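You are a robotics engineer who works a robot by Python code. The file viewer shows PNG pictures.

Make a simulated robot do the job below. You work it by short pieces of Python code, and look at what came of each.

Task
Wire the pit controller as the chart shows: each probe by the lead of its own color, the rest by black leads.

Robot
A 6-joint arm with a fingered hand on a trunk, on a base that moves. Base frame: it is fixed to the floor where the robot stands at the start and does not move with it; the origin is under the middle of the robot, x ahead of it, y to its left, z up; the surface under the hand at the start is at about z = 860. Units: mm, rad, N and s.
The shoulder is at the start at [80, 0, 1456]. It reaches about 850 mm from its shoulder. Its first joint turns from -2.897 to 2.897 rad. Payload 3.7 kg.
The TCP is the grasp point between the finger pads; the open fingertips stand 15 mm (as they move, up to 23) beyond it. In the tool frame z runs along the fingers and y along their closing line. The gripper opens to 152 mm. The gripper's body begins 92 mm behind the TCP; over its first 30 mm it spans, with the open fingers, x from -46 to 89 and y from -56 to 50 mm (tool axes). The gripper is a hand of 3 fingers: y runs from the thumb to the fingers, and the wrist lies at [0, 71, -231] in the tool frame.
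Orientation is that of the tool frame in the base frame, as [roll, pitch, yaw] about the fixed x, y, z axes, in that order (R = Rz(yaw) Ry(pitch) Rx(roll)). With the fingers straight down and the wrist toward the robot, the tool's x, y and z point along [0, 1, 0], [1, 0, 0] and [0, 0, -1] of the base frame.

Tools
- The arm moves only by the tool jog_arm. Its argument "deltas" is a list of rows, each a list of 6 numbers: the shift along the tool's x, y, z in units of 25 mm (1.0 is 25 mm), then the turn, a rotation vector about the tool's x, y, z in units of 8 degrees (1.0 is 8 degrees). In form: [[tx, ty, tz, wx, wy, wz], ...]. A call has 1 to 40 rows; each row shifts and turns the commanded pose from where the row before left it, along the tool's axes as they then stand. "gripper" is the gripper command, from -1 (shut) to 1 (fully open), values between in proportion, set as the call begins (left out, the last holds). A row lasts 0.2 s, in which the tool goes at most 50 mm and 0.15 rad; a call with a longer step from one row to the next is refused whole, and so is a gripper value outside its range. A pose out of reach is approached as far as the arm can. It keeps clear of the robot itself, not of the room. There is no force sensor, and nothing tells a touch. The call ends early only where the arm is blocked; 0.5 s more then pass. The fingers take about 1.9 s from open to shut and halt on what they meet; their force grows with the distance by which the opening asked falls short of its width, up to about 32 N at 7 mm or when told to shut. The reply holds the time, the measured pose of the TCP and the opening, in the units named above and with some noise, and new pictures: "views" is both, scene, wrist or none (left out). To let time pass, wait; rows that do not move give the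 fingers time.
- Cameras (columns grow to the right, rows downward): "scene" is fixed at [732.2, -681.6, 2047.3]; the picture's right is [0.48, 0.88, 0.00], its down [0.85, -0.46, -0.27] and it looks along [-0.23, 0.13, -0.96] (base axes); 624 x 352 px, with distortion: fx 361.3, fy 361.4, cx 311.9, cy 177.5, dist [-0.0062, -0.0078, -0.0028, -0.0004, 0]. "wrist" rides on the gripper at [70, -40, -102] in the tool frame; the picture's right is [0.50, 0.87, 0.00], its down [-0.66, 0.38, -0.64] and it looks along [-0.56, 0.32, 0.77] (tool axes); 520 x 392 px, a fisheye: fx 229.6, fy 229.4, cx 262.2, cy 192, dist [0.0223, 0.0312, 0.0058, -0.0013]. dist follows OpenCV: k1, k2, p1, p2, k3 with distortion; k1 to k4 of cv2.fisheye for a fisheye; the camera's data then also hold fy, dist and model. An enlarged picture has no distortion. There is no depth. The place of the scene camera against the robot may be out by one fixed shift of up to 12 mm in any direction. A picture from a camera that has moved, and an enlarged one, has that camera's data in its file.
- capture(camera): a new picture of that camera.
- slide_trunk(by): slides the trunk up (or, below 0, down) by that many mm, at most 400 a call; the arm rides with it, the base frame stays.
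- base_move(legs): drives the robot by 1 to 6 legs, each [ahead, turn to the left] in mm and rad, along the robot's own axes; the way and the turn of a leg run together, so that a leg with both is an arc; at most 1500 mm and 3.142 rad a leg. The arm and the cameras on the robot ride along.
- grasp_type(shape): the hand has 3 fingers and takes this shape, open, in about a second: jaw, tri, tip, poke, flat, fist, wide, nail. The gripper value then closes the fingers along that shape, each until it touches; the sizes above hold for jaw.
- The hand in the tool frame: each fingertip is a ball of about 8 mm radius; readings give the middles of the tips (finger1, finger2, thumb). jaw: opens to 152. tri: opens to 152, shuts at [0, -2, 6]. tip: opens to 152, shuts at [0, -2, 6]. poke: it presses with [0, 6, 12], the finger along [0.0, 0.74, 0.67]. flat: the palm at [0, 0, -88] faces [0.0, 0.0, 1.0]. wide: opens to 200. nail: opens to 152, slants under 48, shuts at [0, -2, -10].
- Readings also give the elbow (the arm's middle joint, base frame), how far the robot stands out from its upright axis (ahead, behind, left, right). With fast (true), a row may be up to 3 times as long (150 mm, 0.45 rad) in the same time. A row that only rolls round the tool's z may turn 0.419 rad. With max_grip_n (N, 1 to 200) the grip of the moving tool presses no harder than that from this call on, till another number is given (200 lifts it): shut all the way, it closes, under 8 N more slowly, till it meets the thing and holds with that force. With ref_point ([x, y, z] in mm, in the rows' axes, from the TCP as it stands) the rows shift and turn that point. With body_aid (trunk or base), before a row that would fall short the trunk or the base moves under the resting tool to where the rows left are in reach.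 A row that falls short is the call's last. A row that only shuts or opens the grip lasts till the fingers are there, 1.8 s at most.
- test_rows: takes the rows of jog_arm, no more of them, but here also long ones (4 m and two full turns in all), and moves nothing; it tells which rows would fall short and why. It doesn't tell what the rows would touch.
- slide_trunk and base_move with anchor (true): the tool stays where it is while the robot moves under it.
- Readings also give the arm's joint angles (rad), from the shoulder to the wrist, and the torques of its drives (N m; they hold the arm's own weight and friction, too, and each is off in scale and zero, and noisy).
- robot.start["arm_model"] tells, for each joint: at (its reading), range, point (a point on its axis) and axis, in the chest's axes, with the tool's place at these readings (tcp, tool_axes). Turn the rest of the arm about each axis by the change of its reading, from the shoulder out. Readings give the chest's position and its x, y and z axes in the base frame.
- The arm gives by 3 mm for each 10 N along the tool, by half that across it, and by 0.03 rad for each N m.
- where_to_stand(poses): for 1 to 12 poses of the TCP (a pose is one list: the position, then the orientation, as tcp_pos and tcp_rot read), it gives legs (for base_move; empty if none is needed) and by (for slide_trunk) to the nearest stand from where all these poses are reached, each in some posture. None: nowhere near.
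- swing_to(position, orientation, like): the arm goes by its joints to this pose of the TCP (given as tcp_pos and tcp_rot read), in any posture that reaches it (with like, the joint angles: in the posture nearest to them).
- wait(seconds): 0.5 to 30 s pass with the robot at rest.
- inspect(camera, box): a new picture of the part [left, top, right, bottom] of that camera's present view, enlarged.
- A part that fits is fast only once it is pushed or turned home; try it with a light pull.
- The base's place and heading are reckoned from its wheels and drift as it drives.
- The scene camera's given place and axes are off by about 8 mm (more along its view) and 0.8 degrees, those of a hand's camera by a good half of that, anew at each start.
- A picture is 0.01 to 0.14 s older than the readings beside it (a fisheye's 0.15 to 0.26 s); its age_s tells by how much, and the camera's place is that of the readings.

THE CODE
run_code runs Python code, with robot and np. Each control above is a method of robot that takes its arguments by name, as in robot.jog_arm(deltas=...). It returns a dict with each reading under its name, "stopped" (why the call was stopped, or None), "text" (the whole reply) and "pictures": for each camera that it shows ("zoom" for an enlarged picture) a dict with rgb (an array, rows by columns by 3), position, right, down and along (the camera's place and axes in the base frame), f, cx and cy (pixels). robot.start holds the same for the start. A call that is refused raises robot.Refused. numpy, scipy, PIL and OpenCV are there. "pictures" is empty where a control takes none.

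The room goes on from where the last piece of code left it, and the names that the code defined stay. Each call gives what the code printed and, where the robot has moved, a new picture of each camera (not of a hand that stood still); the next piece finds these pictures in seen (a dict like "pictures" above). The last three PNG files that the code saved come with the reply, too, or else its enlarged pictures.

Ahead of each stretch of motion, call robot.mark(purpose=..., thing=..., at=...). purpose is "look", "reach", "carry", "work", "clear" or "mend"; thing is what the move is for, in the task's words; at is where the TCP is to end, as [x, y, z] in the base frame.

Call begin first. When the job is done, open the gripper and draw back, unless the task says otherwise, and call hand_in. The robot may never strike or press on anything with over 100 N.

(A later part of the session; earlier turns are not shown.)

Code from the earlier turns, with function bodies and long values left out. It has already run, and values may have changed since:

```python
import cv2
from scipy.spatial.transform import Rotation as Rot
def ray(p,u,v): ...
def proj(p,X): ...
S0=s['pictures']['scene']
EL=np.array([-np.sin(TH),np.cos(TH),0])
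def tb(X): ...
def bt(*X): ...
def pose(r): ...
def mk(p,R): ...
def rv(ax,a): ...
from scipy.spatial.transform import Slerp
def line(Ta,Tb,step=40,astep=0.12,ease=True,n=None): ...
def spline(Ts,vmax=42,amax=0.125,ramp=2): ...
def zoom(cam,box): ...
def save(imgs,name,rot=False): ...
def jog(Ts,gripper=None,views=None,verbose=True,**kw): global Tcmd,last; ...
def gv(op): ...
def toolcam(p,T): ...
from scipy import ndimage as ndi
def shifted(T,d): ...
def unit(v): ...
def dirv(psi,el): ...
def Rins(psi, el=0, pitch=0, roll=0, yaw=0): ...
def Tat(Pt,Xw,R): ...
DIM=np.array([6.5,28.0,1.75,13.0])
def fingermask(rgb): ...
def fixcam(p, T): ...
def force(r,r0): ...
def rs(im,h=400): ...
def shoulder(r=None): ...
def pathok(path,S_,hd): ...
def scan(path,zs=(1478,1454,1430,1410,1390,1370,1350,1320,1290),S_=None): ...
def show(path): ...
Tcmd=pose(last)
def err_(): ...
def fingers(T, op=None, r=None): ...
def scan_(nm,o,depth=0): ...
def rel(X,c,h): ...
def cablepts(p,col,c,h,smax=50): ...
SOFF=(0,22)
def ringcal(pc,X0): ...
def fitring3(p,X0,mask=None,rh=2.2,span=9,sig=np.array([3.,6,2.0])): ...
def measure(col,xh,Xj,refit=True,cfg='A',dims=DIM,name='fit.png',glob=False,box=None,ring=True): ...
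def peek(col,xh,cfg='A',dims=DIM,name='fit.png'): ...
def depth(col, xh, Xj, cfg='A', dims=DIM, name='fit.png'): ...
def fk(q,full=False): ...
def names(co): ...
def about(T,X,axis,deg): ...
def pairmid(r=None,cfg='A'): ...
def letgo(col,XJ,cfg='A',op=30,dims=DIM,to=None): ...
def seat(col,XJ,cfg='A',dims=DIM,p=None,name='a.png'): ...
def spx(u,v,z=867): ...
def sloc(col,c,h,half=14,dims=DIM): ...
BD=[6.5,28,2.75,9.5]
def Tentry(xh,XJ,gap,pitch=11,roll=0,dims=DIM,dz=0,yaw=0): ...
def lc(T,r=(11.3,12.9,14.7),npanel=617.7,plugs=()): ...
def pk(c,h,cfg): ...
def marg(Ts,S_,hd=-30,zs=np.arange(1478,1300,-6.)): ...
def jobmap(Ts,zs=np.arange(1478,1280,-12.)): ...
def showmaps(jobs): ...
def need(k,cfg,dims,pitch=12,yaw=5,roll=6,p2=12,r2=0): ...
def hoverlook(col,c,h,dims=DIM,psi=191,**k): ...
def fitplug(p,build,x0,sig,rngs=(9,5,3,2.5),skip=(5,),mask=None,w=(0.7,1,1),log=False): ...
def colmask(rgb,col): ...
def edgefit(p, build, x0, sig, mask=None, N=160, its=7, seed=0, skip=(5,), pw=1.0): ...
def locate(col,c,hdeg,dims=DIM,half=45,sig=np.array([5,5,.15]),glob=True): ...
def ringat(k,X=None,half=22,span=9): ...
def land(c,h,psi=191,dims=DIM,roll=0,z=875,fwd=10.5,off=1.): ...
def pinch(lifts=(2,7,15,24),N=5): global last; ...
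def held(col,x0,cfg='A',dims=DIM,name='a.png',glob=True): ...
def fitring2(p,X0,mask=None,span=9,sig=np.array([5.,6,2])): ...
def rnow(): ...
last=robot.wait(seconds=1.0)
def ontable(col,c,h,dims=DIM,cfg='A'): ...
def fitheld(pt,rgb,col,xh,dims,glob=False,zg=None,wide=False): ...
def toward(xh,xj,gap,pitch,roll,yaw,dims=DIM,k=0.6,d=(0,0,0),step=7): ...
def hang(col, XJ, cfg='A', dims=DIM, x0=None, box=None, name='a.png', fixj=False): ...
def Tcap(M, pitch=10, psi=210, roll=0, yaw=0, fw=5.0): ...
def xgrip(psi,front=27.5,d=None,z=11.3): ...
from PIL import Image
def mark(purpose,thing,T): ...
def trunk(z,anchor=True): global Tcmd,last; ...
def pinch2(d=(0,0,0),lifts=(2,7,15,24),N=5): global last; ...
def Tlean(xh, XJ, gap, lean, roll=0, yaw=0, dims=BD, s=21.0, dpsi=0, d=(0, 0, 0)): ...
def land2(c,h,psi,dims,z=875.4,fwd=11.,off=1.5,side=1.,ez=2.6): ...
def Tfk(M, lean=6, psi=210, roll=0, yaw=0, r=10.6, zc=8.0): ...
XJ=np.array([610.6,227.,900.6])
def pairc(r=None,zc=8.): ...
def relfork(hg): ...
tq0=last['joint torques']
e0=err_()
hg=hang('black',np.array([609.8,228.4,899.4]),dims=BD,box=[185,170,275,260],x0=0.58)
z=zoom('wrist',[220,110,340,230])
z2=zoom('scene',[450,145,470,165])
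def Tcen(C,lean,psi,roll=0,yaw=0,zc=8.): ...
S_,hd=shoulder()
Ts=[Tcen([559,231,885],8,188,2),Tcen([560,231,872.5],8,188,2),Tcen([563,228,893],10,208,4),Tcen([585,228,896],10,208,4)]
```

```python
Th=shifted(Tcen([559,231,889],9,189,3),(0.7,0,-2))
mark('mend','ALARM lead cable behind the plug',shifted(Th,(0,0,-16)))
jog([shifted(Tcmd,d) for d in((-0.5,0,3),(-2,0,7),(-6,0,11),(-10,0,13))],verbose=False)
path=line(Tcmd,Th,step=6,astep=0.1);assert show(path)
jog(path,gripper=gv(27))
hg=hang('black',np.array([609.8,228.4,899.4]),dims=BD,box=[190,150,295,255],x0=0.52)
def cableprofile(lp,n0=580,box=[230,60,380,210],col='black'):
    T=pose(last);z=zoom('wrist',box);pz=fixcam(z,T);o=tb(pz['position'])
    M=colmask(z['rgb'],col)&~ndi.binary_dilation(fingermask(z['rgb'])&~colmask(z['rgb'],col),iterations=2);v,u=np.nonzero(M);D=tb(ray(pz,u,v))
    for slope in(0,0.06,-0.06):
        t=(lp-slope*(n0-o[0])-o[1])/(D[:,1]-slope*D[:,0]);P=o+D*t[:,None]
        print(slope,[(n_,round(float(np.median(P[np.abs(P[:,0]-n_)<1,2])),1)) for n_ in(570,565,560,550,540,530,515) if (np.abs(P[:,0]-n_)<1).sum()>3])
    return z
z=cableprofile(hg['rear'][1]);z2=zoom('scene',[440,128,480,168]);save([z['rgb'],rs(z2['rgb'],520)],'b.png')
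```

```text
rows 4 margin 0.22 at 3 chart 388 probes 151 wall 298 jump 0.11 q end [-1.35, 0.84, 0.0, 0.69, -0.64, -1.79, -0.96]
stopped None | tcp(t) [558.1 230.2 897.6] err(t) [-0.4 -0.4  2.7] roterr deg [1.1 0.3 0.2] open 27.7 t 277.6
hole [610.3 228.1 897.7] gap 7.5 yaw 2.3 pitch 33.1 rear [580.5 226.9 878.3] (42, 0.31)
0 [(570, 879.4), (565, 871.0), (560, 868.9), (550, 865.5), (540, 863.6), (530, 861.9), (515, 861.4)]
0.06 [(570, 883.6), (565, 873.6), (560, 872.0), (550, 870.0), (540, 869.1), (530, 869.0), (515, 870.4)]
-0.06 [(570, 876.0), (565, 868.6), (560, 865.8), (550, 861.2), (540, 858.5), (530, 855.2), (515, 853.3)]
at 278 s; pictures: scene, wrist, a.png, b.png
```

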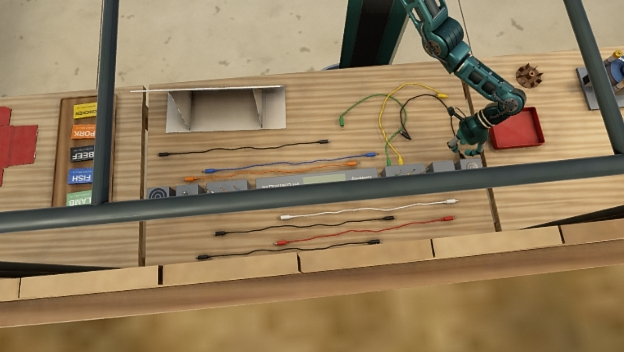

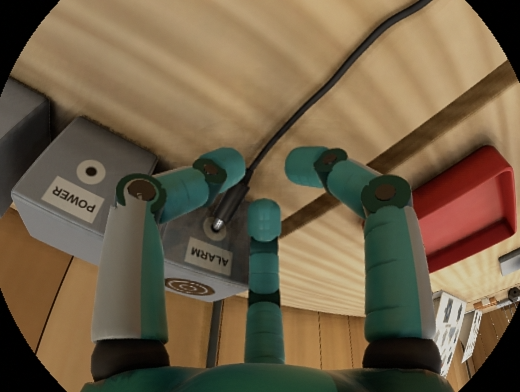

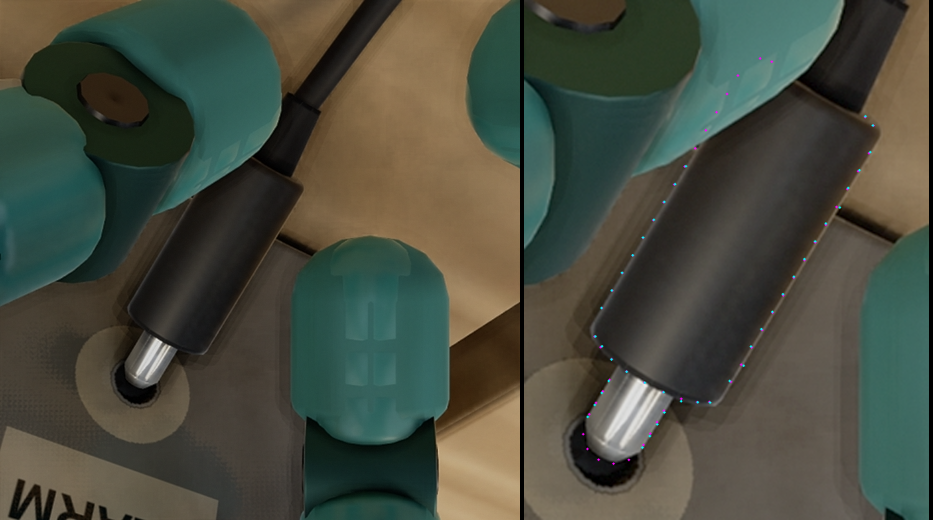

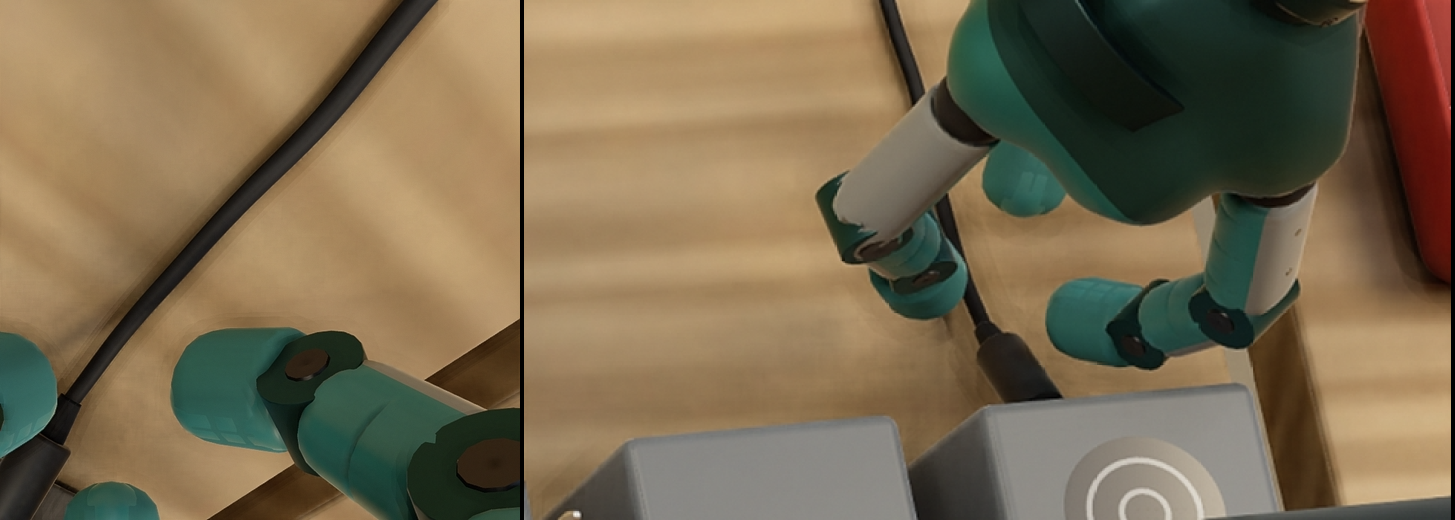

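```python
def Tside(G,lean,psi,roll=0,yaw=0,r=14.6,zc=8.):
    # the middle between the two side tips (radius r) at G
    return Tat([r/2*np.cos(np.radians(210)),r/2*np.sin(np.radians(210)),zc],G,Rins(psi,0,lean,roll,yaw))
G=hg['rear']+hg['a']*9.5;print(G)
for lean,psi,roll in((24,192,0),(28,192,0),(28,192,5),(30,195,3),(32,195,3)):
    T=Tside(G,lean,psi,roll,2);P_,R_=fingers(T,r=21)
    print(lean,psi,roll,pathok([T],S_,hd)[0].round(2),'open',lc(T,r=(21,)*3,npanel=610.3),'shut',lc(T,r=(11.5,14.6,14.6),npanel=610.3),'tips',P_[[0,24,48]].round(1).tolist())
T=Tside([610.3-18.5,228,899],21,192,8);print(lc(T,r=(11.5,14.6,14.6),npanel=610.3),pathok([T],S_,hd)[0])
```

```text
[588.5 227.2 883.5]
24 192 0 [0.3] open [0.  6.2] shut [2.9 9.9] tips [[562.9, 235.1, 874.1], [595.1, 243.8, 888.6], [586.1, 208.8, 884.0]]
28 192 0 [0.3] open [3.7 4.5] shut [6.7 8.7] tips [[563.6, 235.1, 872.4], [594.8, 243.8, 889.1], [586.1, 208.8, 883.8]]
28 192 5 [0.3] open [3.8 5.2] shut [6.9 9.2] tips [[563.6, 236.0, 873.1], [594.8, 243.2, 890.5], [586.1, 208.9, 882.2]]
30 195 3 [0.4] open [6.  3.8] shut [9.7 8.2] tips [[563.7, 234.3, 871.7], [593.8, 243.9, 889.8], [586.9, 208.7, 883.2]]
32 195 3 [0.4] open [6.2 2.9] shut [9.9 7.7] tips [[564.2, 234.4, 870.8], [593.6, 243.8, 890.0], [586.9, 208.8, 883.1]]
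[-0.7 27.1] [0.3]
at 278 s; pictures: none, as the robot has not moved
```

```python
e=err_();e[2]=2.6
Tg=shifted(Tside(G+[0,2.,0],29,193,2,2),-e*[0.7,0.7,1])
mark('mend','ALARM lead plug',Tg)
up1=tb(Tg[:3,2])
path=spline([Tcmd,shifted(Tg,-up1*9),Tg],vmax=7,amax=0.09,ramp=1);assert show(path)
print([lc(T,r=(21,)*3,npanel=610.3).tolist() for T in path])
jog(path)
hg=hang('black',np.array([610.3,228.1,898.]),dims=BD,box=[205,130,305,230],x0=0.56)
T=pose(last);Rt_=T[:3,:3].T@(bt(hg['rear'])-T[:3,3]);at=T[:3,:3].T@bt(hg['a']);print('rear in tool',Rt_,'axis psi %.1f el %.1f'%(np.degrees(np.arctan2(at[1],at[0]))%360,np.degrees(np.arcsin(at[2]))),'at pinch',Rt_+at*9.5)
z=zoom('wrist',[200,110,320,230]);z2=zoom('scene',[445,135,480,170]);save([z['rgb'],rs(z2['rgb'],520)],'b.png')
```

```text
rows 7 margin 0.22 at 0 chart 394 probes 169 wall 311 jump 0.08 q end [-1.44, 0.65, 0.0, 0.89, -0.9, -1.65, -0.81]
[[5.7, 17.3], [6.8, 15.7], [7.8, 13.8], [8.5, 11.8], [9.2, 9.6], [6.1000000000000005, 4.5], [4.8999999999999995, 1.7]]
stopped None | tcp(t) [578.3 231.4 885.4] err(t) [-0.4  0.2  0.8] roterr deg [1.  0.7 0.3] open 27.7 t 279.2
hole [610.8 228.4 897.2] gap 8.2 yaw -1.1 pitch 38.4 rear [582.4 229.  874.7] (37, 0.2)
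rear in tool [ 2.2 -2.7 11.2] axis psi 193.8 el -10.1 at pinch [-6.9 -4.9  9.5]
at 279 s; pictures: scene, wrist, a.png, b.png
```

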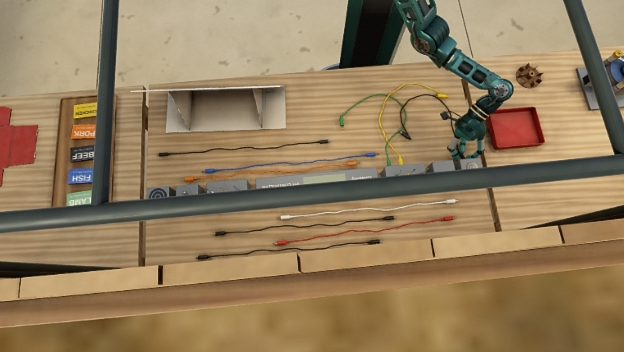

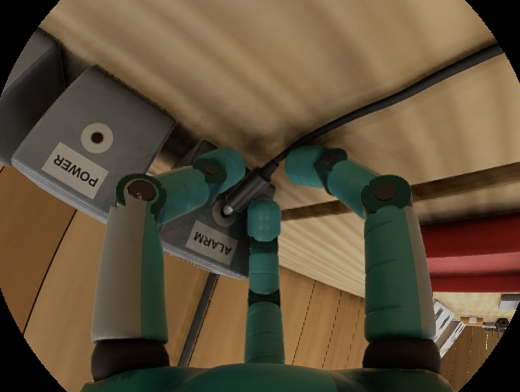

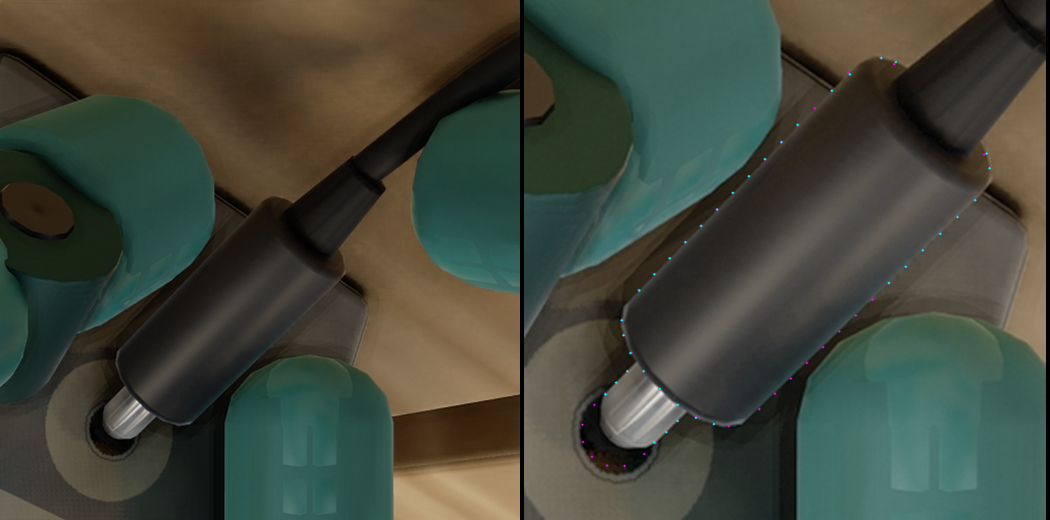

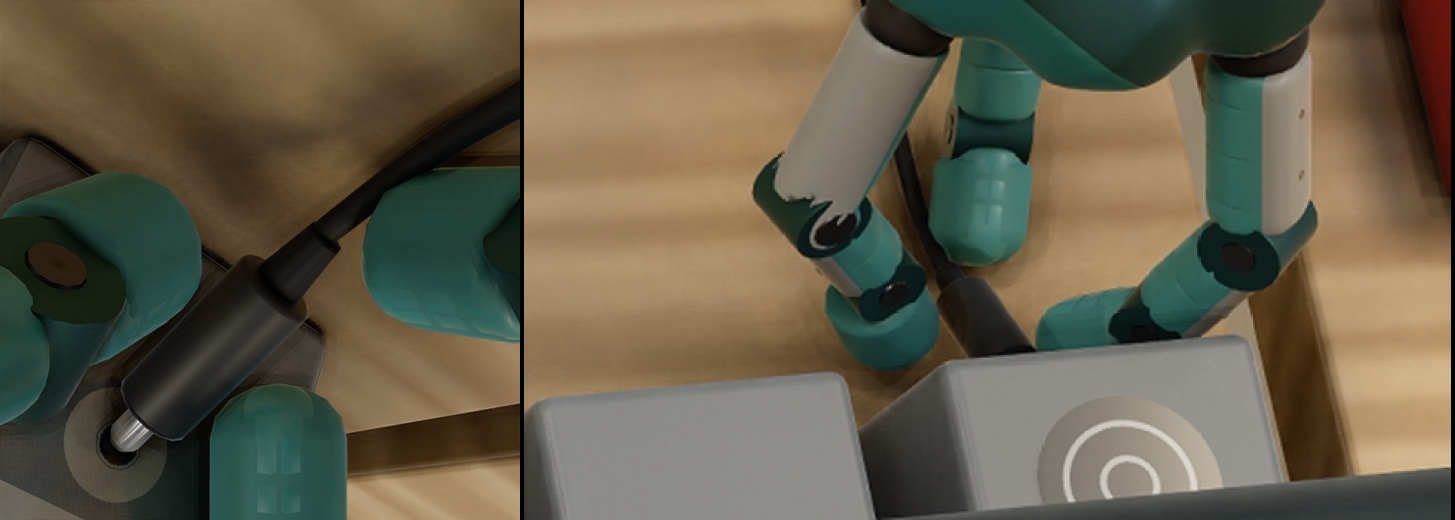

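```python
def toolrot(T,Pt,axis,deg):
    R=T[:3,:3]@rv(np.array(axis,float),np.radians(deg));X=T[:3,:3]@np.array(Pt,float)+T[:3,3];return mk(X-R@np.array(Pt,float),R)
Gt=np.array([-6.9,-4.5,8.5])
Tq=toolrot(Tcmd,Gt,[0,0,1],7);Tq=shifted(Tq,tb(Tq[:3,2])*1.3)
a_=Tq[:3,:3].T@bt(hg['a']);print('psi',np.degrees(np.arctan2(a_[1],a_[0]))%360,lc(Tq,r=(21,)*3,npanel=610.3))
jog(line(Tcmd,Tq,n=2),verbose=False)
jog([Tq.copy(),Tq.copy(),Tq.copy()],gripper=gv(7.5),max_grip_n=6);print(last['fingertips'],rnow())
hg=hang('black',np.array([610.5,228.3,897.5]),dims=BD,box=[205,130,305,230],x0=0.65)
T=pose(last);Rt_=T[:3,:3].T@(bt(hg['rear'])-T[:3,3]);at=T[:3,:3].T@bt(hg['a']);print('rear in tool',Rt_,'axis psi %.1f el %.1f'%(np.degrees(np.arctan2(at[1],at[0]))%360,np.degrees(np.arcsin(at[2]))),'at pinch',Rt_+at*9.5)
```

```text
psi 187.22489927750686 [0.4 1.3]
stopped None | tcp(t) [579.3 231.9 884.9] err(t) [-0.4 -0.2  1.2] roterr deg [0.9 0.6 0.2] open 12.6 t 281.5
[[7.9, 5.8, 4.1], [-9.7, 5.8, 5.5], [0.5, -16.9, 7.0]] [ 9.8 11.3 16.9]
hole [611.4 228.9 899.1] gap 6.8 yaw 2.9 pitch 38.8 rear [584.3 227.6 877.3] (11, 0.2)
rear in tool [-0.2 -4.9  8.7] axis psi 183.5 el -10.2 at pinch [-9.6 -5.5  7.1]
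at 282 s; pictures: scene, wrist, a.png
```

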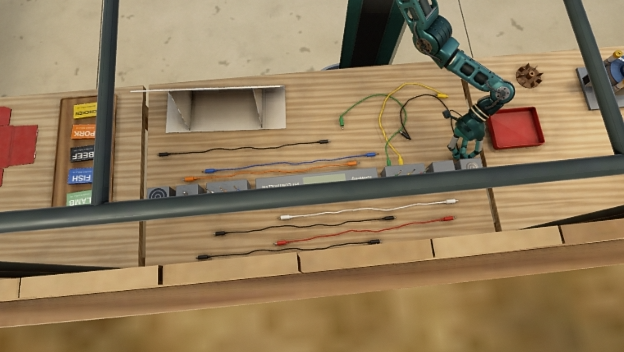

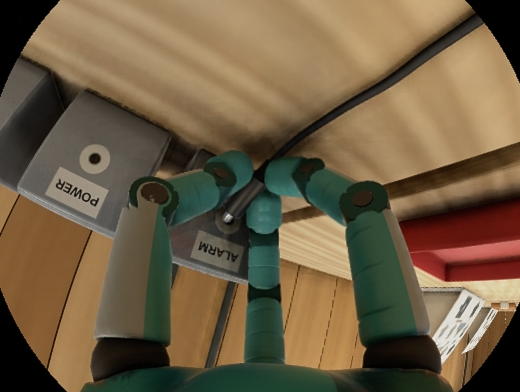

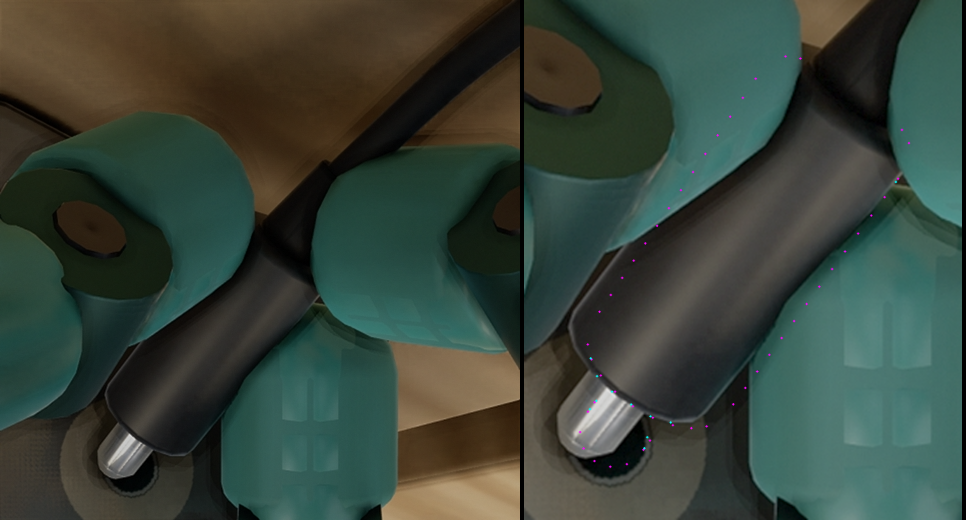

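```python
def heldfree(col,x0,dims=DIM,box=[205,130,305,230],name='a.png',els=(0,-0.1,0.1),sz=2.):
    p=zoom('wrist',box);T=pose(last);pt=toolcam(fixcam(p,T),T);rgb=p['rgb']
    fm=ndi.binary_dilation(fingermask(rgb)&~(colmask(rgb,col) if col!='black' else np.zeros(rgb.shape[:2],bool)),iterations=3);Lg=dims[1]-8
    tox=lambda y:np.r_[y[:3]+dirv(y[3],y[4])*Lg,y[3],y[4]]
    bd=lambda y:(tox(y)[:3],dirv(y[3],y[4]),dims);y0=np.r_[np.array(x0[:3])-dirv(x0[3],x0[4])*Lg,x0[3],x0[4]];best=None
    for de in els:
        y1=edgefit(pt,bd,y0+[0,0,0,0,de],np.array([1.5,1.2,sz*0.5,.06,.05]),fm,N=160,its=7,skip=())
        y,im,st=fitplug(pt,bd,y1,np.array([3,3,sz,.1,.1]),rngs=(3,2.5),mask=fm,skip=());sc=st[0]/(0.6+st[1])
        print(' try',y[:3],np.degrees(y[3:]),st)
        if best is None or sc>best[0]: best=(sc,y,im,st)
    x=tox(best[1]);print('grip point',best[1][:3],'front',x[:3],'psi %.1f el %.1f'%tuple(np.degrees(x[3:5])),best[3])
    save([rgb,rs(best[2],520)],name);return x
xh=heldfree('black',np.r_[-27,-8,4.5,np.radians(188),np.radians(-10)],BD)
T=pose(last);a=tb(T[:3,:3]@dirv(*xh[3:5]));print('tip',tb(T[:3,:3]@xh[:3]+T[:3,3])+a*9.5,a)
z2=zoom('scene',[448,140,478,170]);save([rs(z2['rgb'],520)],'b.png')
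```

```text
try [-8.1 -5.5  7.9] [188.2 -12.3] (24, 0.23)
 try [-6.  -6.2  6.5] [189.4 -16.8] (21, 0.16)
 try [-8.4 -5.5  8. ] [188. -12.] (25, 0.38)
grip point [-8.1 -5.5  7.9] front [-27.5  -8.3   3.6] psi 188.2 el -12.3 (24, 0.23)
tip [613.2 226.6 901.1] [ 0.8 -0.   0.7]
at 282 s; pictures: a.png, b.png
```

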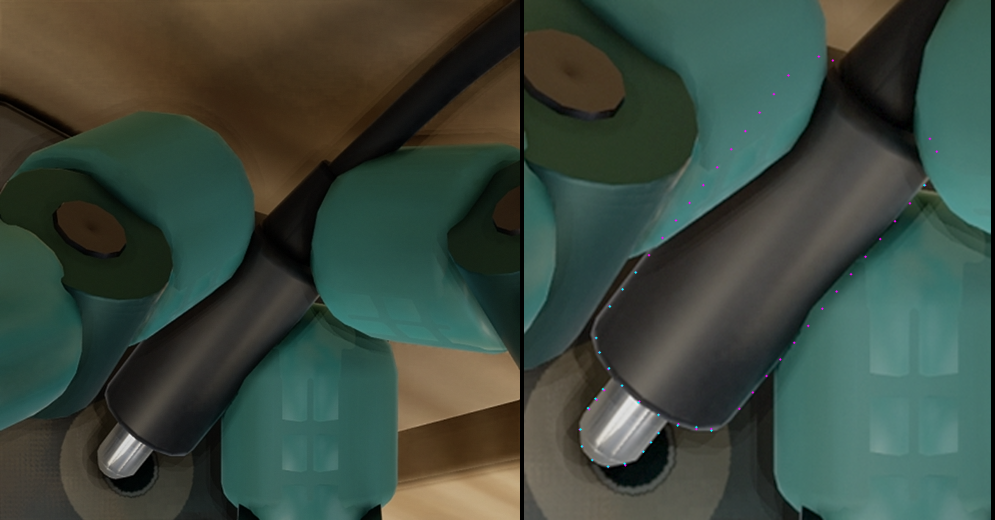

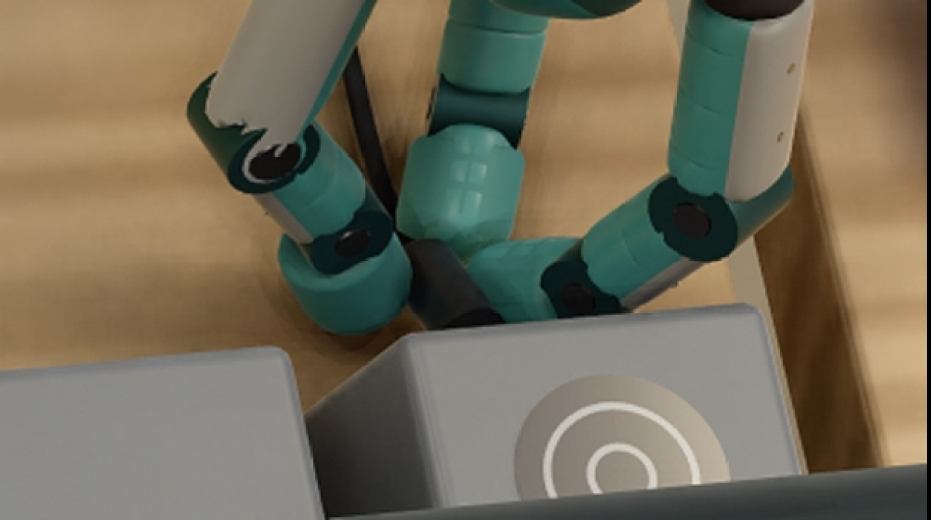

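```python
tq0=last['joint torques'];e0=err_()
mark('work','ALARM lead plug into the ALARM box',Tside([592,228,899],21,192,8))
Tq=about(Tcmd,[610,226.5,899],EL,0)
jog([shifted(Tcmd,d) for d in((-0.5,1.2,-0.8),(-0.3,2.4,-1.5),(1.5,2.4,-1.2),(3.2,2.4,-0.6))])
print(last['fingertips'],'F',force(last,tq0),'err',err_()-e0)
xh=heldfree('black',xh,BD,els=(0,-0.07),sz=1.)
```

```text
stopped None | tcp(t) [580.3 234.6 884.6] err(t) [-2.6  0.1  1.5] roterr deg [0.8 0.8 0.2] open 12.7 t 282.8
[[8.7, 4.9, 3.9], [-10.4, 6.5, 5.8], [0.5, -16.9, 7.0]] F [3.7 0.  2.1] err [-2.2  0.3  0.3]
 try [-7.7 -5.4  8. ] [188.5 -12.5] (23, 0.4)
 try [-5.  -6.5  5.7] [187.9 -13. ] (22, 0.22)
grip point [-5.  -6.5  5.7] front [-24.3  -9.2   1.2] psi 187.9 el -13.0 (22, 0.22)
at 283 s; pictures: scene, wrist, a.png
```

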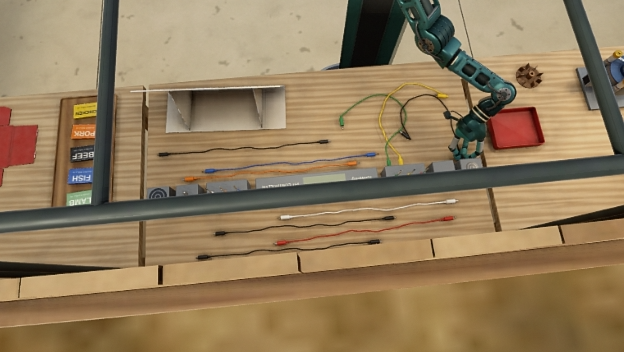

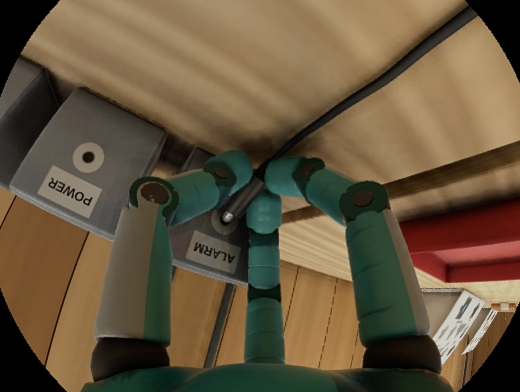

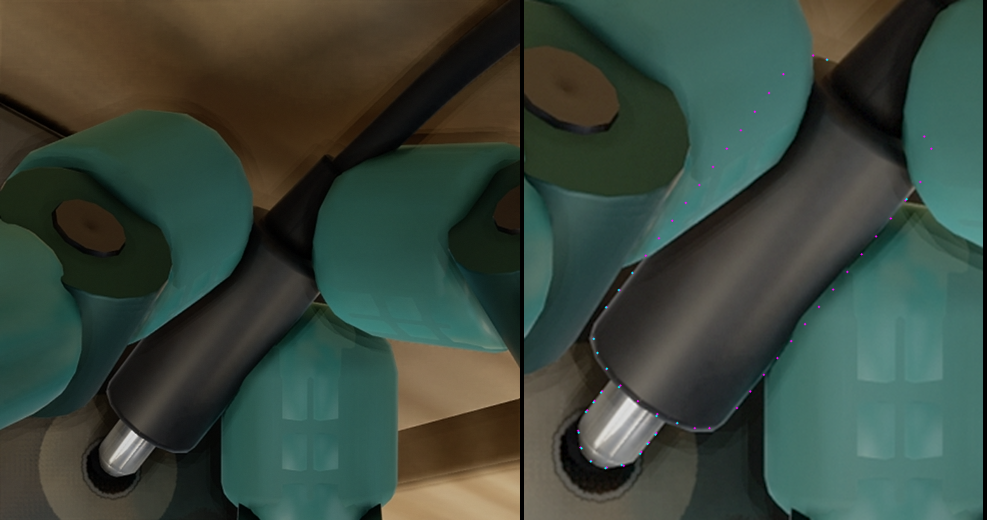

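```python
def Tpin(Gt,G,lean,psi,roll,yaw=0): return Tat(Gt,G,Rins(psi,0,lean,roll,yaw))
T=pose(last);Gt=xh[:3]-dirv(*xh[3:5])*20
# work in commanded poses, so the present offset (sag and preload) is kept
Gc=tb(Tcmd[:3,:3]@Gt+Tcmd[:3,3]);a=tb(T[:3,:3]@dirv(*xh[3:5]));Rr=20+9.5-2.75;Pc=Gc+a*Rr
p0=np.degrees(np.arcsin(a[2]));y0=np.degrees(np.arctan2(a[1],a[0]));print('pitch',p0,'yaw',y0,'pivot cmd',Pc,'actual',tb(T[:3,:3]@Gt+T[:3,3])+a*Rr)
R1=Rins(196,0,22,6,0);sl=Slerp([0,1],Rot.from_matrix([Tcmd[:3,:3],R1]));path=[]
for t in np.arange(1,10)/9:
    aa=dirv(np.radians(y0*(1-t)),np.radians(p0*(1-t)+2*t));path.append(Tat(Gt,Pc+[0.5*t,0,0]-aa*Rr,sl(t).as_matrix()))
assert show(path);print([lc(shifted(T_,err_()),r=(9.5,12,17),npanel=610.)[0].round(1) for T_ in path])
jog(path);print(last['fingertips'],'F',force(last,tq0),'err',err_()-e0)
x0=np.r_[Gt+dirv(np.radians(196),np.radians(20))*20,np.radians(196),np.radians(20)]
xh2=heldfree('black',x0,BD,els=(0,-0.1),sz=1.5)
z2=zoom('scene',[448,140,478,170]);save([rs(z2['rgb'],520)],'b.png')
```

```text
pitch 41.1661186385461 yaw -2.7165969674035053 pivot cmd [610.9 228.  898.2] actual [608.3 228.1 899.6]
rows 9 margin 0.30 at 8 chart 391 probes 168 wall 307 jump 0.03 q end [-1.39, 0.66, 0.0, 0.99, -0.79, -1.71, -0.97]
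[np.float64(5.2), np.float64(6.3), np.float64(7.2), np.float64(8.0), np.float64(8.8), np.float64(9.3), np.float64(9.8), np.float64(10.2), np.float64(10.5)]
stopped None | tcp(t) [575.2 232.5 903. ] err(t) [-1.2 -0.   2.4] roterr deg [1.1 0.8 0. ] open 12.0 t 285.1
[[5.8, 4.0, 3.7], [-8.0, 4.9, 3.6], [0.5, -16.9, 7.0]] F [2.9 1.4 1.5] err [-0.8  0.2  1.2]
 try [-2.9 -9.1  6.2] [185.8  18.5] (6, 0.12)
 try [-4.5 -7.2  6. ] [200.2  13.2] (7, 0.19)
grip point [-4.5 -7.2  6. ] front [-22.8 -14.   10.6] psi 200.2 el 13.2 (7, 0.19)
at 285 s; pictures: scene, wrist, a.png, b.png
```

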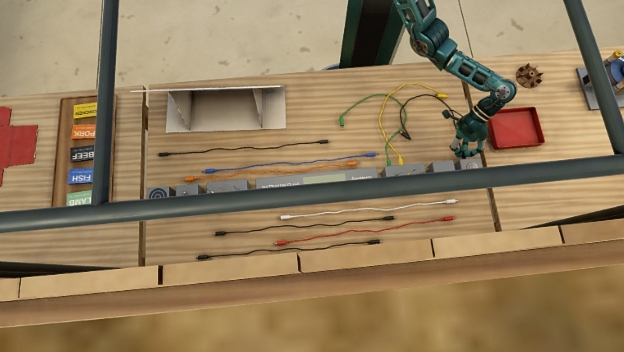

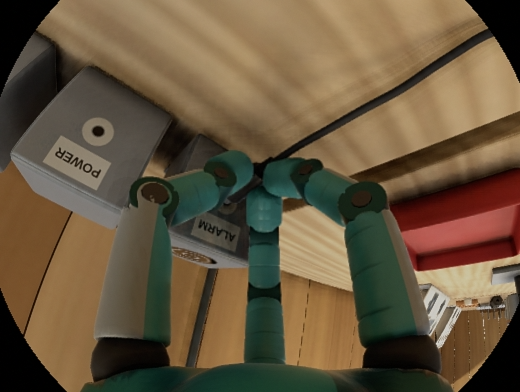

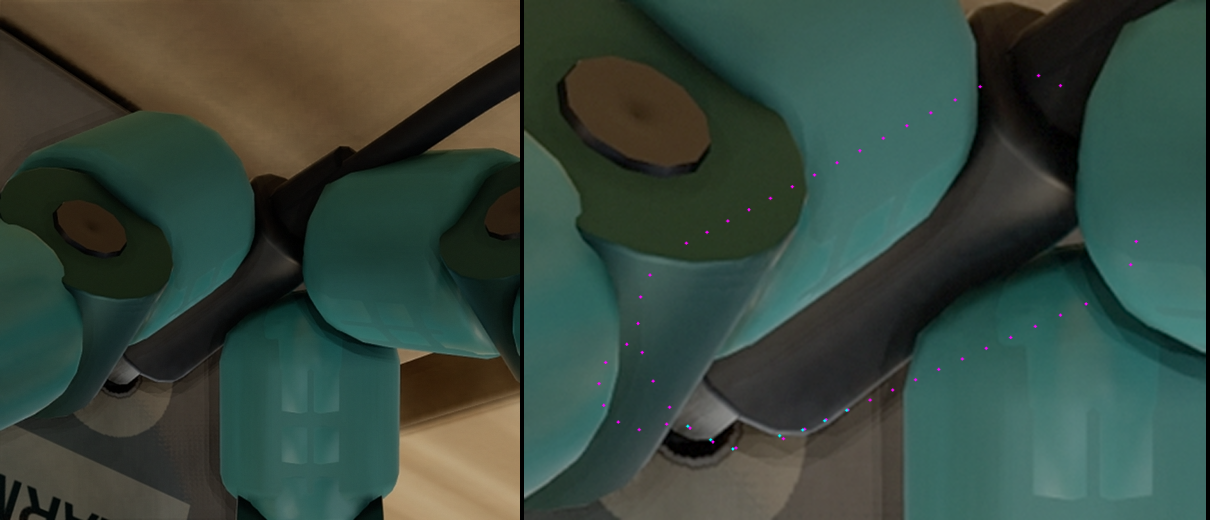

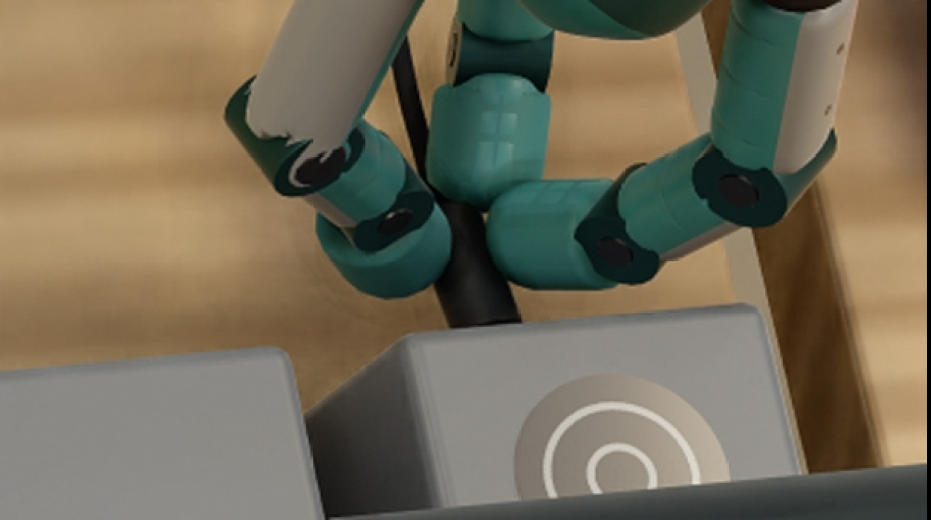

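```python
za=zoom('wrist',[205,130,305,230]);sa=zoom('scene',[452,144,472,164])
jog([shifted(Tcmd,d) for d in((0.5,0,0),(2,0,0.3),(3.5,0,0.6))],gripper=gv(7.5),max_grip_n=12);print(last['fingertips'],'F',force(last,tq0),'err',err_()-e0)
zb=zoom('wrist',[205,130,305,230]);sb=zoom('scene',[452,144,472,164])
save([za['rgb'],zb['rgb']],'a.png');save([rs(sa['rgb'],520),rs(sb['rgb'],520)],'b.png')
```

```text
stopped None | tcp(t) [575.7 232.4 903.3] err(t) [-4.2 -0.1  2.1] roterr deg [1.1 1.  0.1] open 12.0 t 285.9
[[5.8, 4.0, 3.7], [-8.0, 3.8, 3.7], [0.7, -16.4, 6.0]] F [8.8 0.4 0.9] err [-3.8  0.1  0.9]
at 286 s; pictures: scene, wrist, a.png, b.png
```

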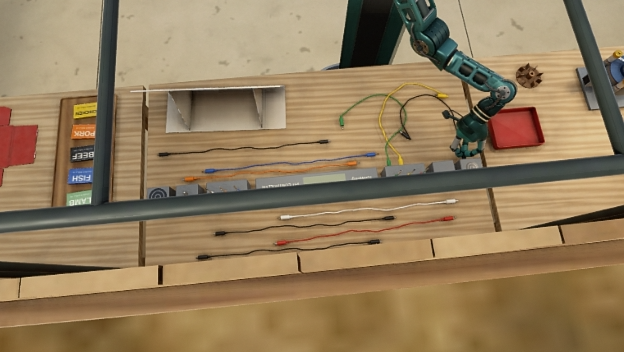

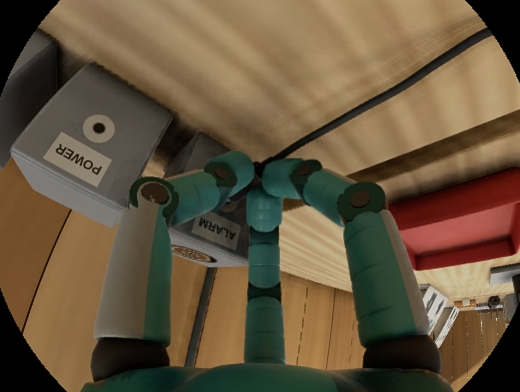

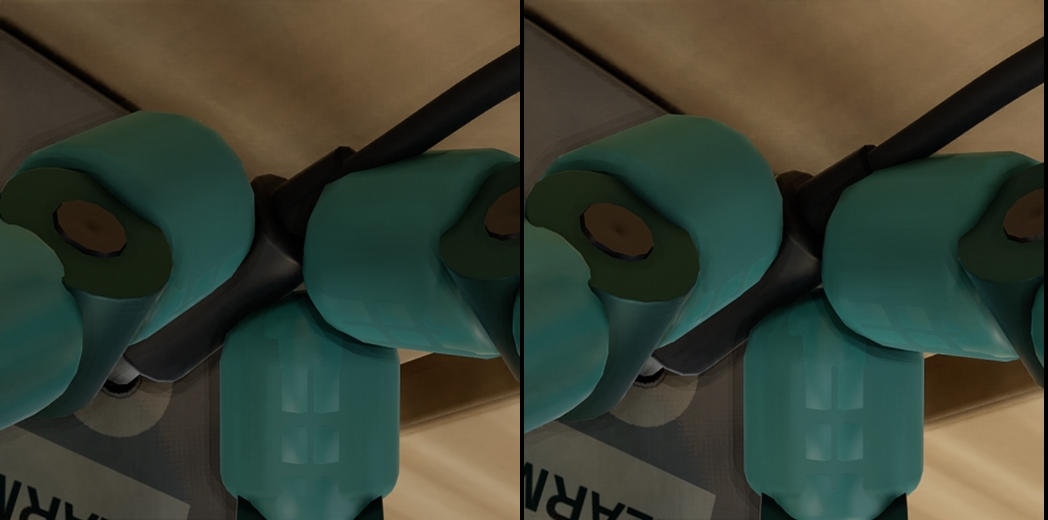

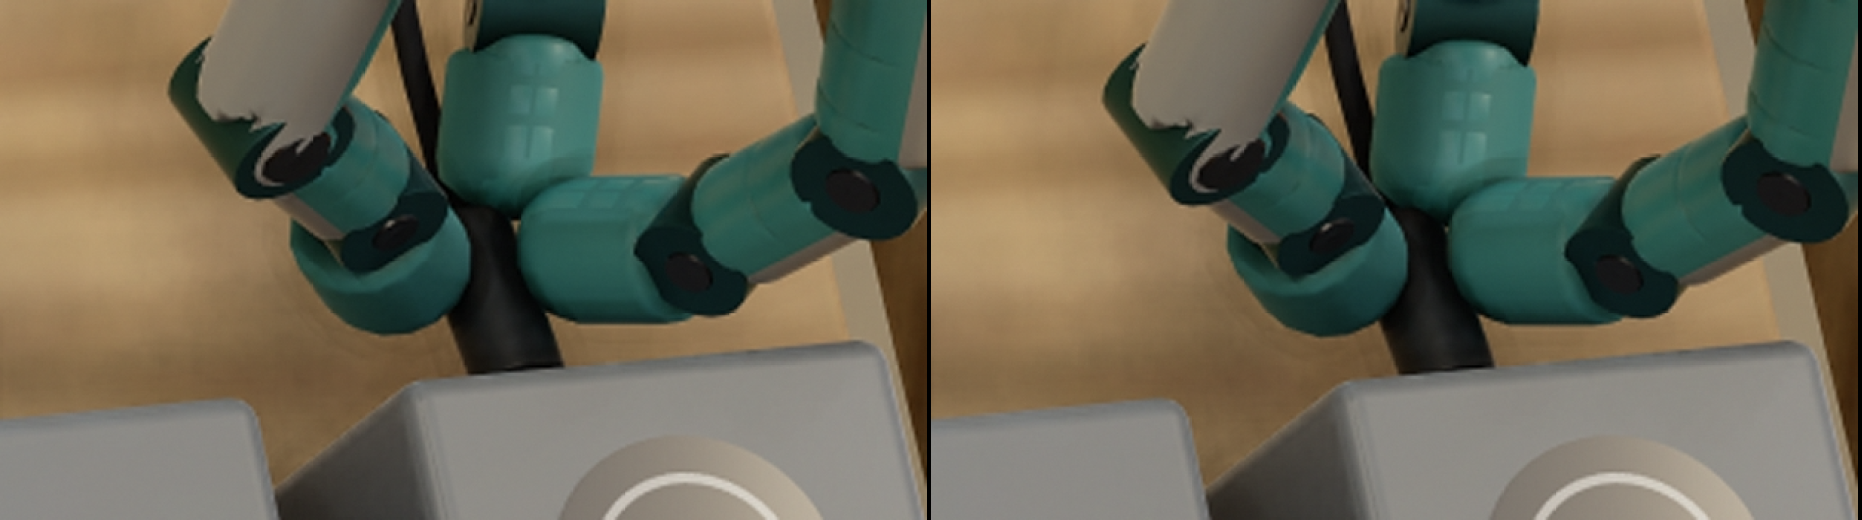

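```python
def pushstep(dn,N,op=7.5,dz=None,n=3):
    global za,sa,zb,sb
    za,sa=zb,sb;dz=dn*0.15 if dz is None else dz
    jog([shifted(Tcmd,(dn*t,0,dz*t)) for t in np.arange(1,n+1)/n],gripper=gv(op),max_grip_n=N);print(last['fingertips'],'F',force(last,tq0),'err',err_()-e0)
    zb=zoom('wrist',[205,130,305,230]);u,v=proj(S0,bt(pairc()-np.r_[SOFF,0]+[10,0,0]))[0];sb=zoom('scene',[u-10,v-10,u+10,v+10])
    save([za['rgb'],zb['rgb']],'a.png');save([rs(sa['rgb'],400),rs(sb['rgb'],400)],'b.png')
pushstep(3,17)
```

```text
stopped None | tcp(t) [576.  232.5 904.1] err(t) [-6.9 -0.   2.4] roterr deg [1.  1.1 0.2] open 12.0 t 286.7
[[5.8, 4.0, 3.7], [-7.4, 3.4, 3.8], [0.7, -16.4, 6.0]] F [12.9  1.6  1. ] err [-6.6  0.2  1.2]
at 287 s; pictures: scene, wrist, a.png, b.png
```

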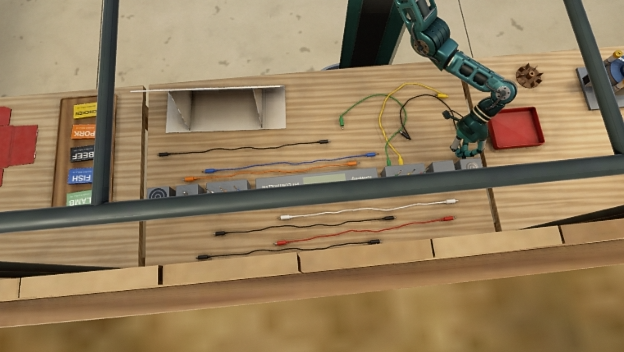

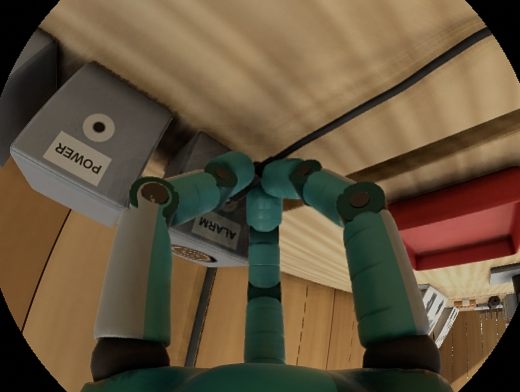

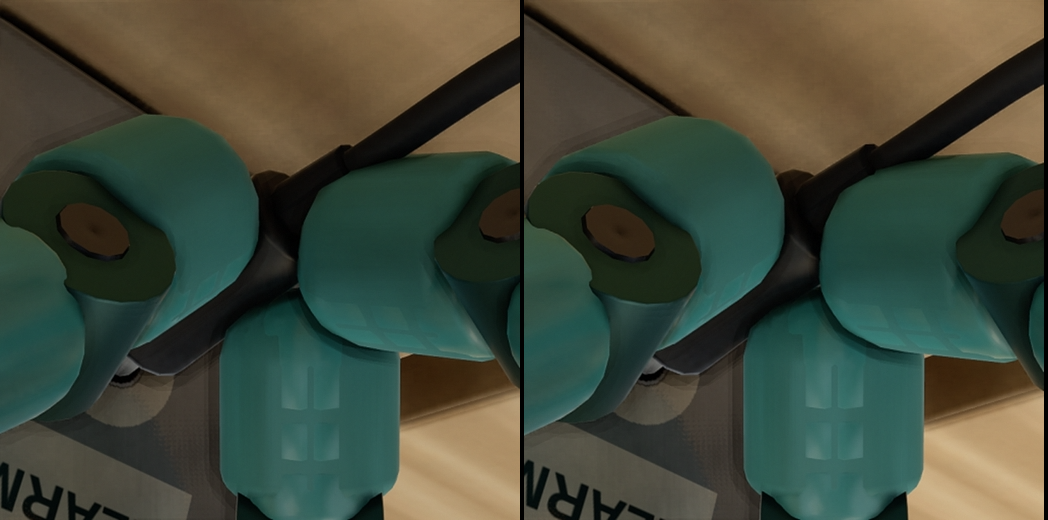

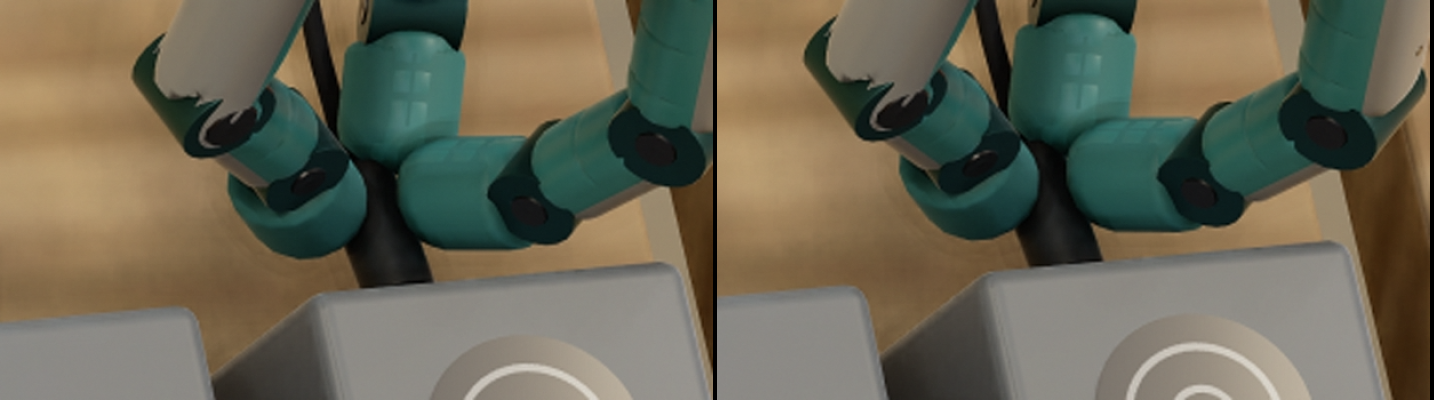

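```python
pushstep(3.5,18)
```

```text
stopped None | tcp(t) [576.3 232.6 904.2] err(t) [-10.1   0.    2. ] roterr deg [1.  1.5 0.3] open 12.2 t 287.4
[[5.8, 4.0, 3.7], [-7.4, 3.4, 3.8], [0.7, -16.4, 6.0]] F [17.9 -0.2  1. ] err [-9.7  0.3  0.8]
at 287 s; pictures: scene, wrist, a.png, b.png
```

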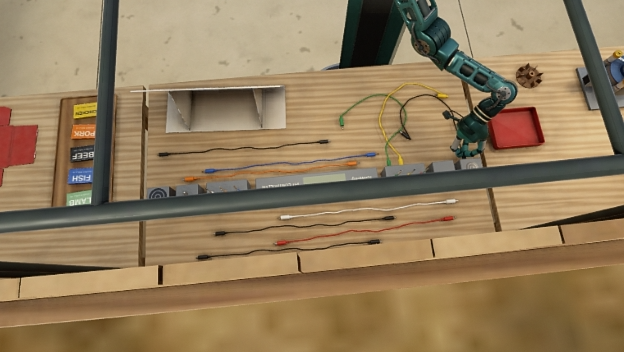

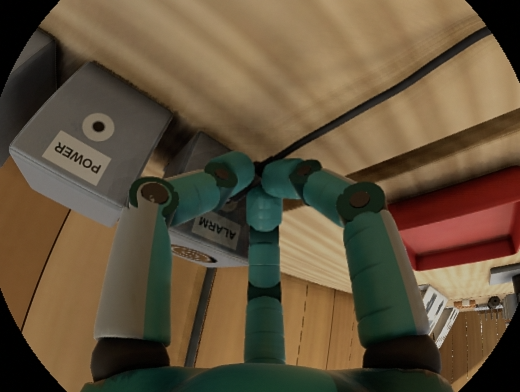

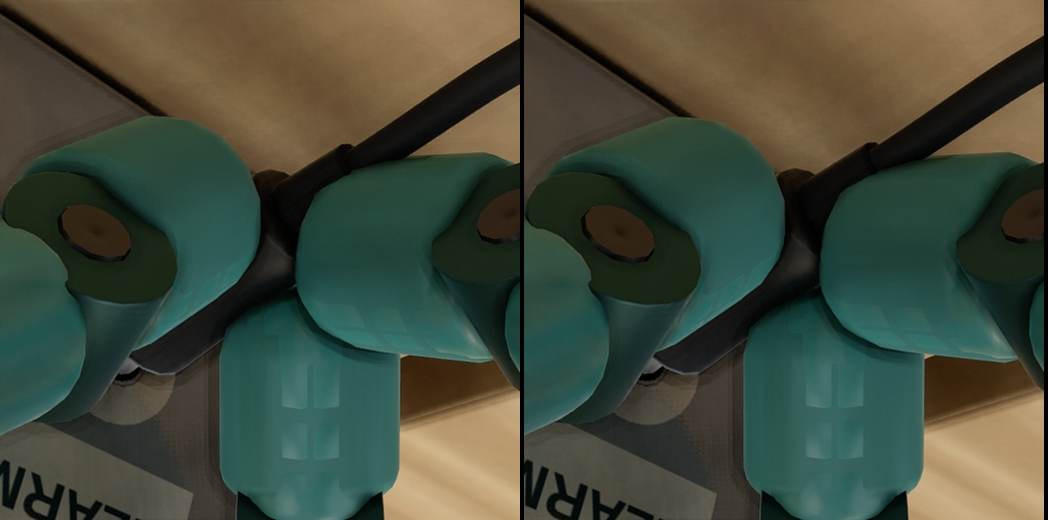

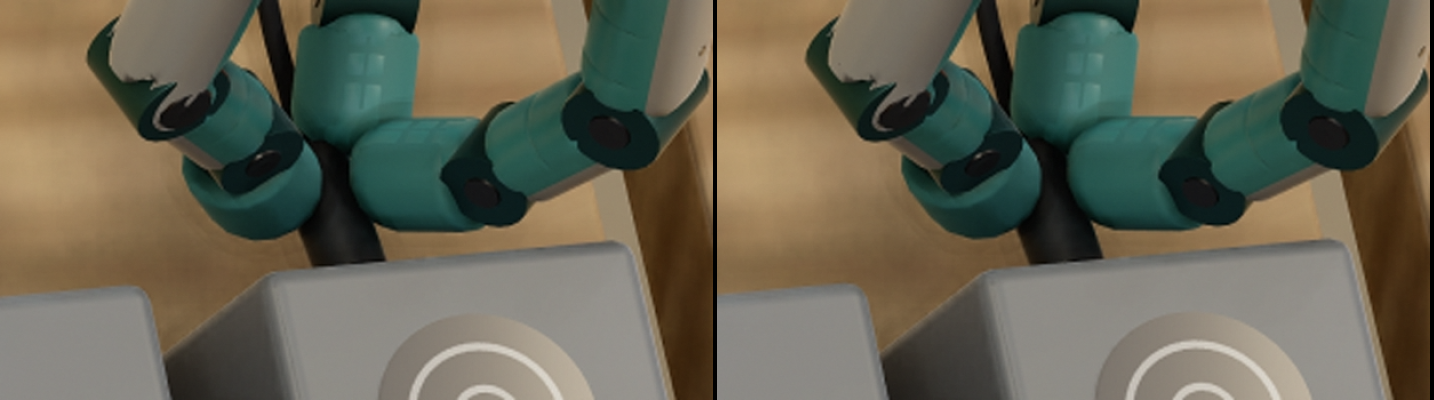

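```python
z=zoom('wrist',[190,160,270,240]);T=pose(last);pc=fixcam(z,T)
im=z['rgb'].astype(float);im=np.clip((im/255)**0.6*300,0,255).astype(np.uint8)
save([cv2.resize(im[170:370,150:350],None,fx=3.5,fy=3.5,interpolation=cv2.INTER_CUBIC),cv2.resize(im,None,fx=700/520,fy=700/520)],'a.png')
for el,ps in((20,196),(10,196),(10,190),(15,192)):
    x0=np.r_[np.array([-4.5,-6.5,9.5])+dirv(np.radians(ps),np.radians(el))*20,np.radians(ps),np.radians(el)]
    x=heldfree('black',x0,BD,els=(0,),sz=1.5,name='b%d%d.png'%(el,ps));a=tb(T[:3,:3]@dirv(*x[3:5]));print('  pitch %.1f yaw %.1f'%(np.degrees(np.arcsin(a[2])),np.degrees(np.arctan2(a[1],a[0]))),'tip',tb(T[:3,:3]@x[:3]+T[:3,3])+a*9.5)
save([np.array(Image.open('b%d%d.png'%k))[:,524:] for k in((20,196),(10,196),(10,190),(15,192))],'b.png')
save([cv2.resize(im[170:370,150:350],None,fx=3.5,fy=3.5,interpolation=cv2.INTER_CUBIC),cv2.resize(im,None,fx=700/520,fy=700/520)],'a.png')
```

```text
try [-4.4 -8.4  9.5] [187.5  17.4] (8, 0.3)
grip point [-4.4 -8.4  9.5] front [-23.3 -10.9  15.5] psi 187.5 el 17.4 (8, 0.3)
  pitch 3.8 yaw 7.8 tip [614.9 230.5 898.7]
 try [-2.4 -8.   9.7] [191.6   9.4] (12, 0.03)
grip point [-2.4 -8.   9.7] front [-21.7 -11.9  13. ] psi 191.6 el 9.4 (12, 0.03)
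  pitch 11.5 yaw 3.2 tip [612.8 228.2 901.7]
 try [-2.3 -8.1  9.5] [191.    9.9] (12, 0.15)
grip point [-2.3 -8.1  9.5] front [-21.6 -11.9  13. ] psi 191.0 el 9.9 (12, 0.15)
  pitch 11.0 yaw 3.7 tip [612.7 228.2 901.7]
 try [-3.2 -8.  10. ] [190.4  11.8] (9, 0.05)
grip point [-3.2 -8.  10. ] front [-22.5 -11.5  14.1] psi 190.4 el 11.8 (9, 0.05)
  pitch 9.2 yaw 4.6 tip [613.8 229.1 900.6]
at 287 s; pictures: b10190.png, b15192.png, a.png
```

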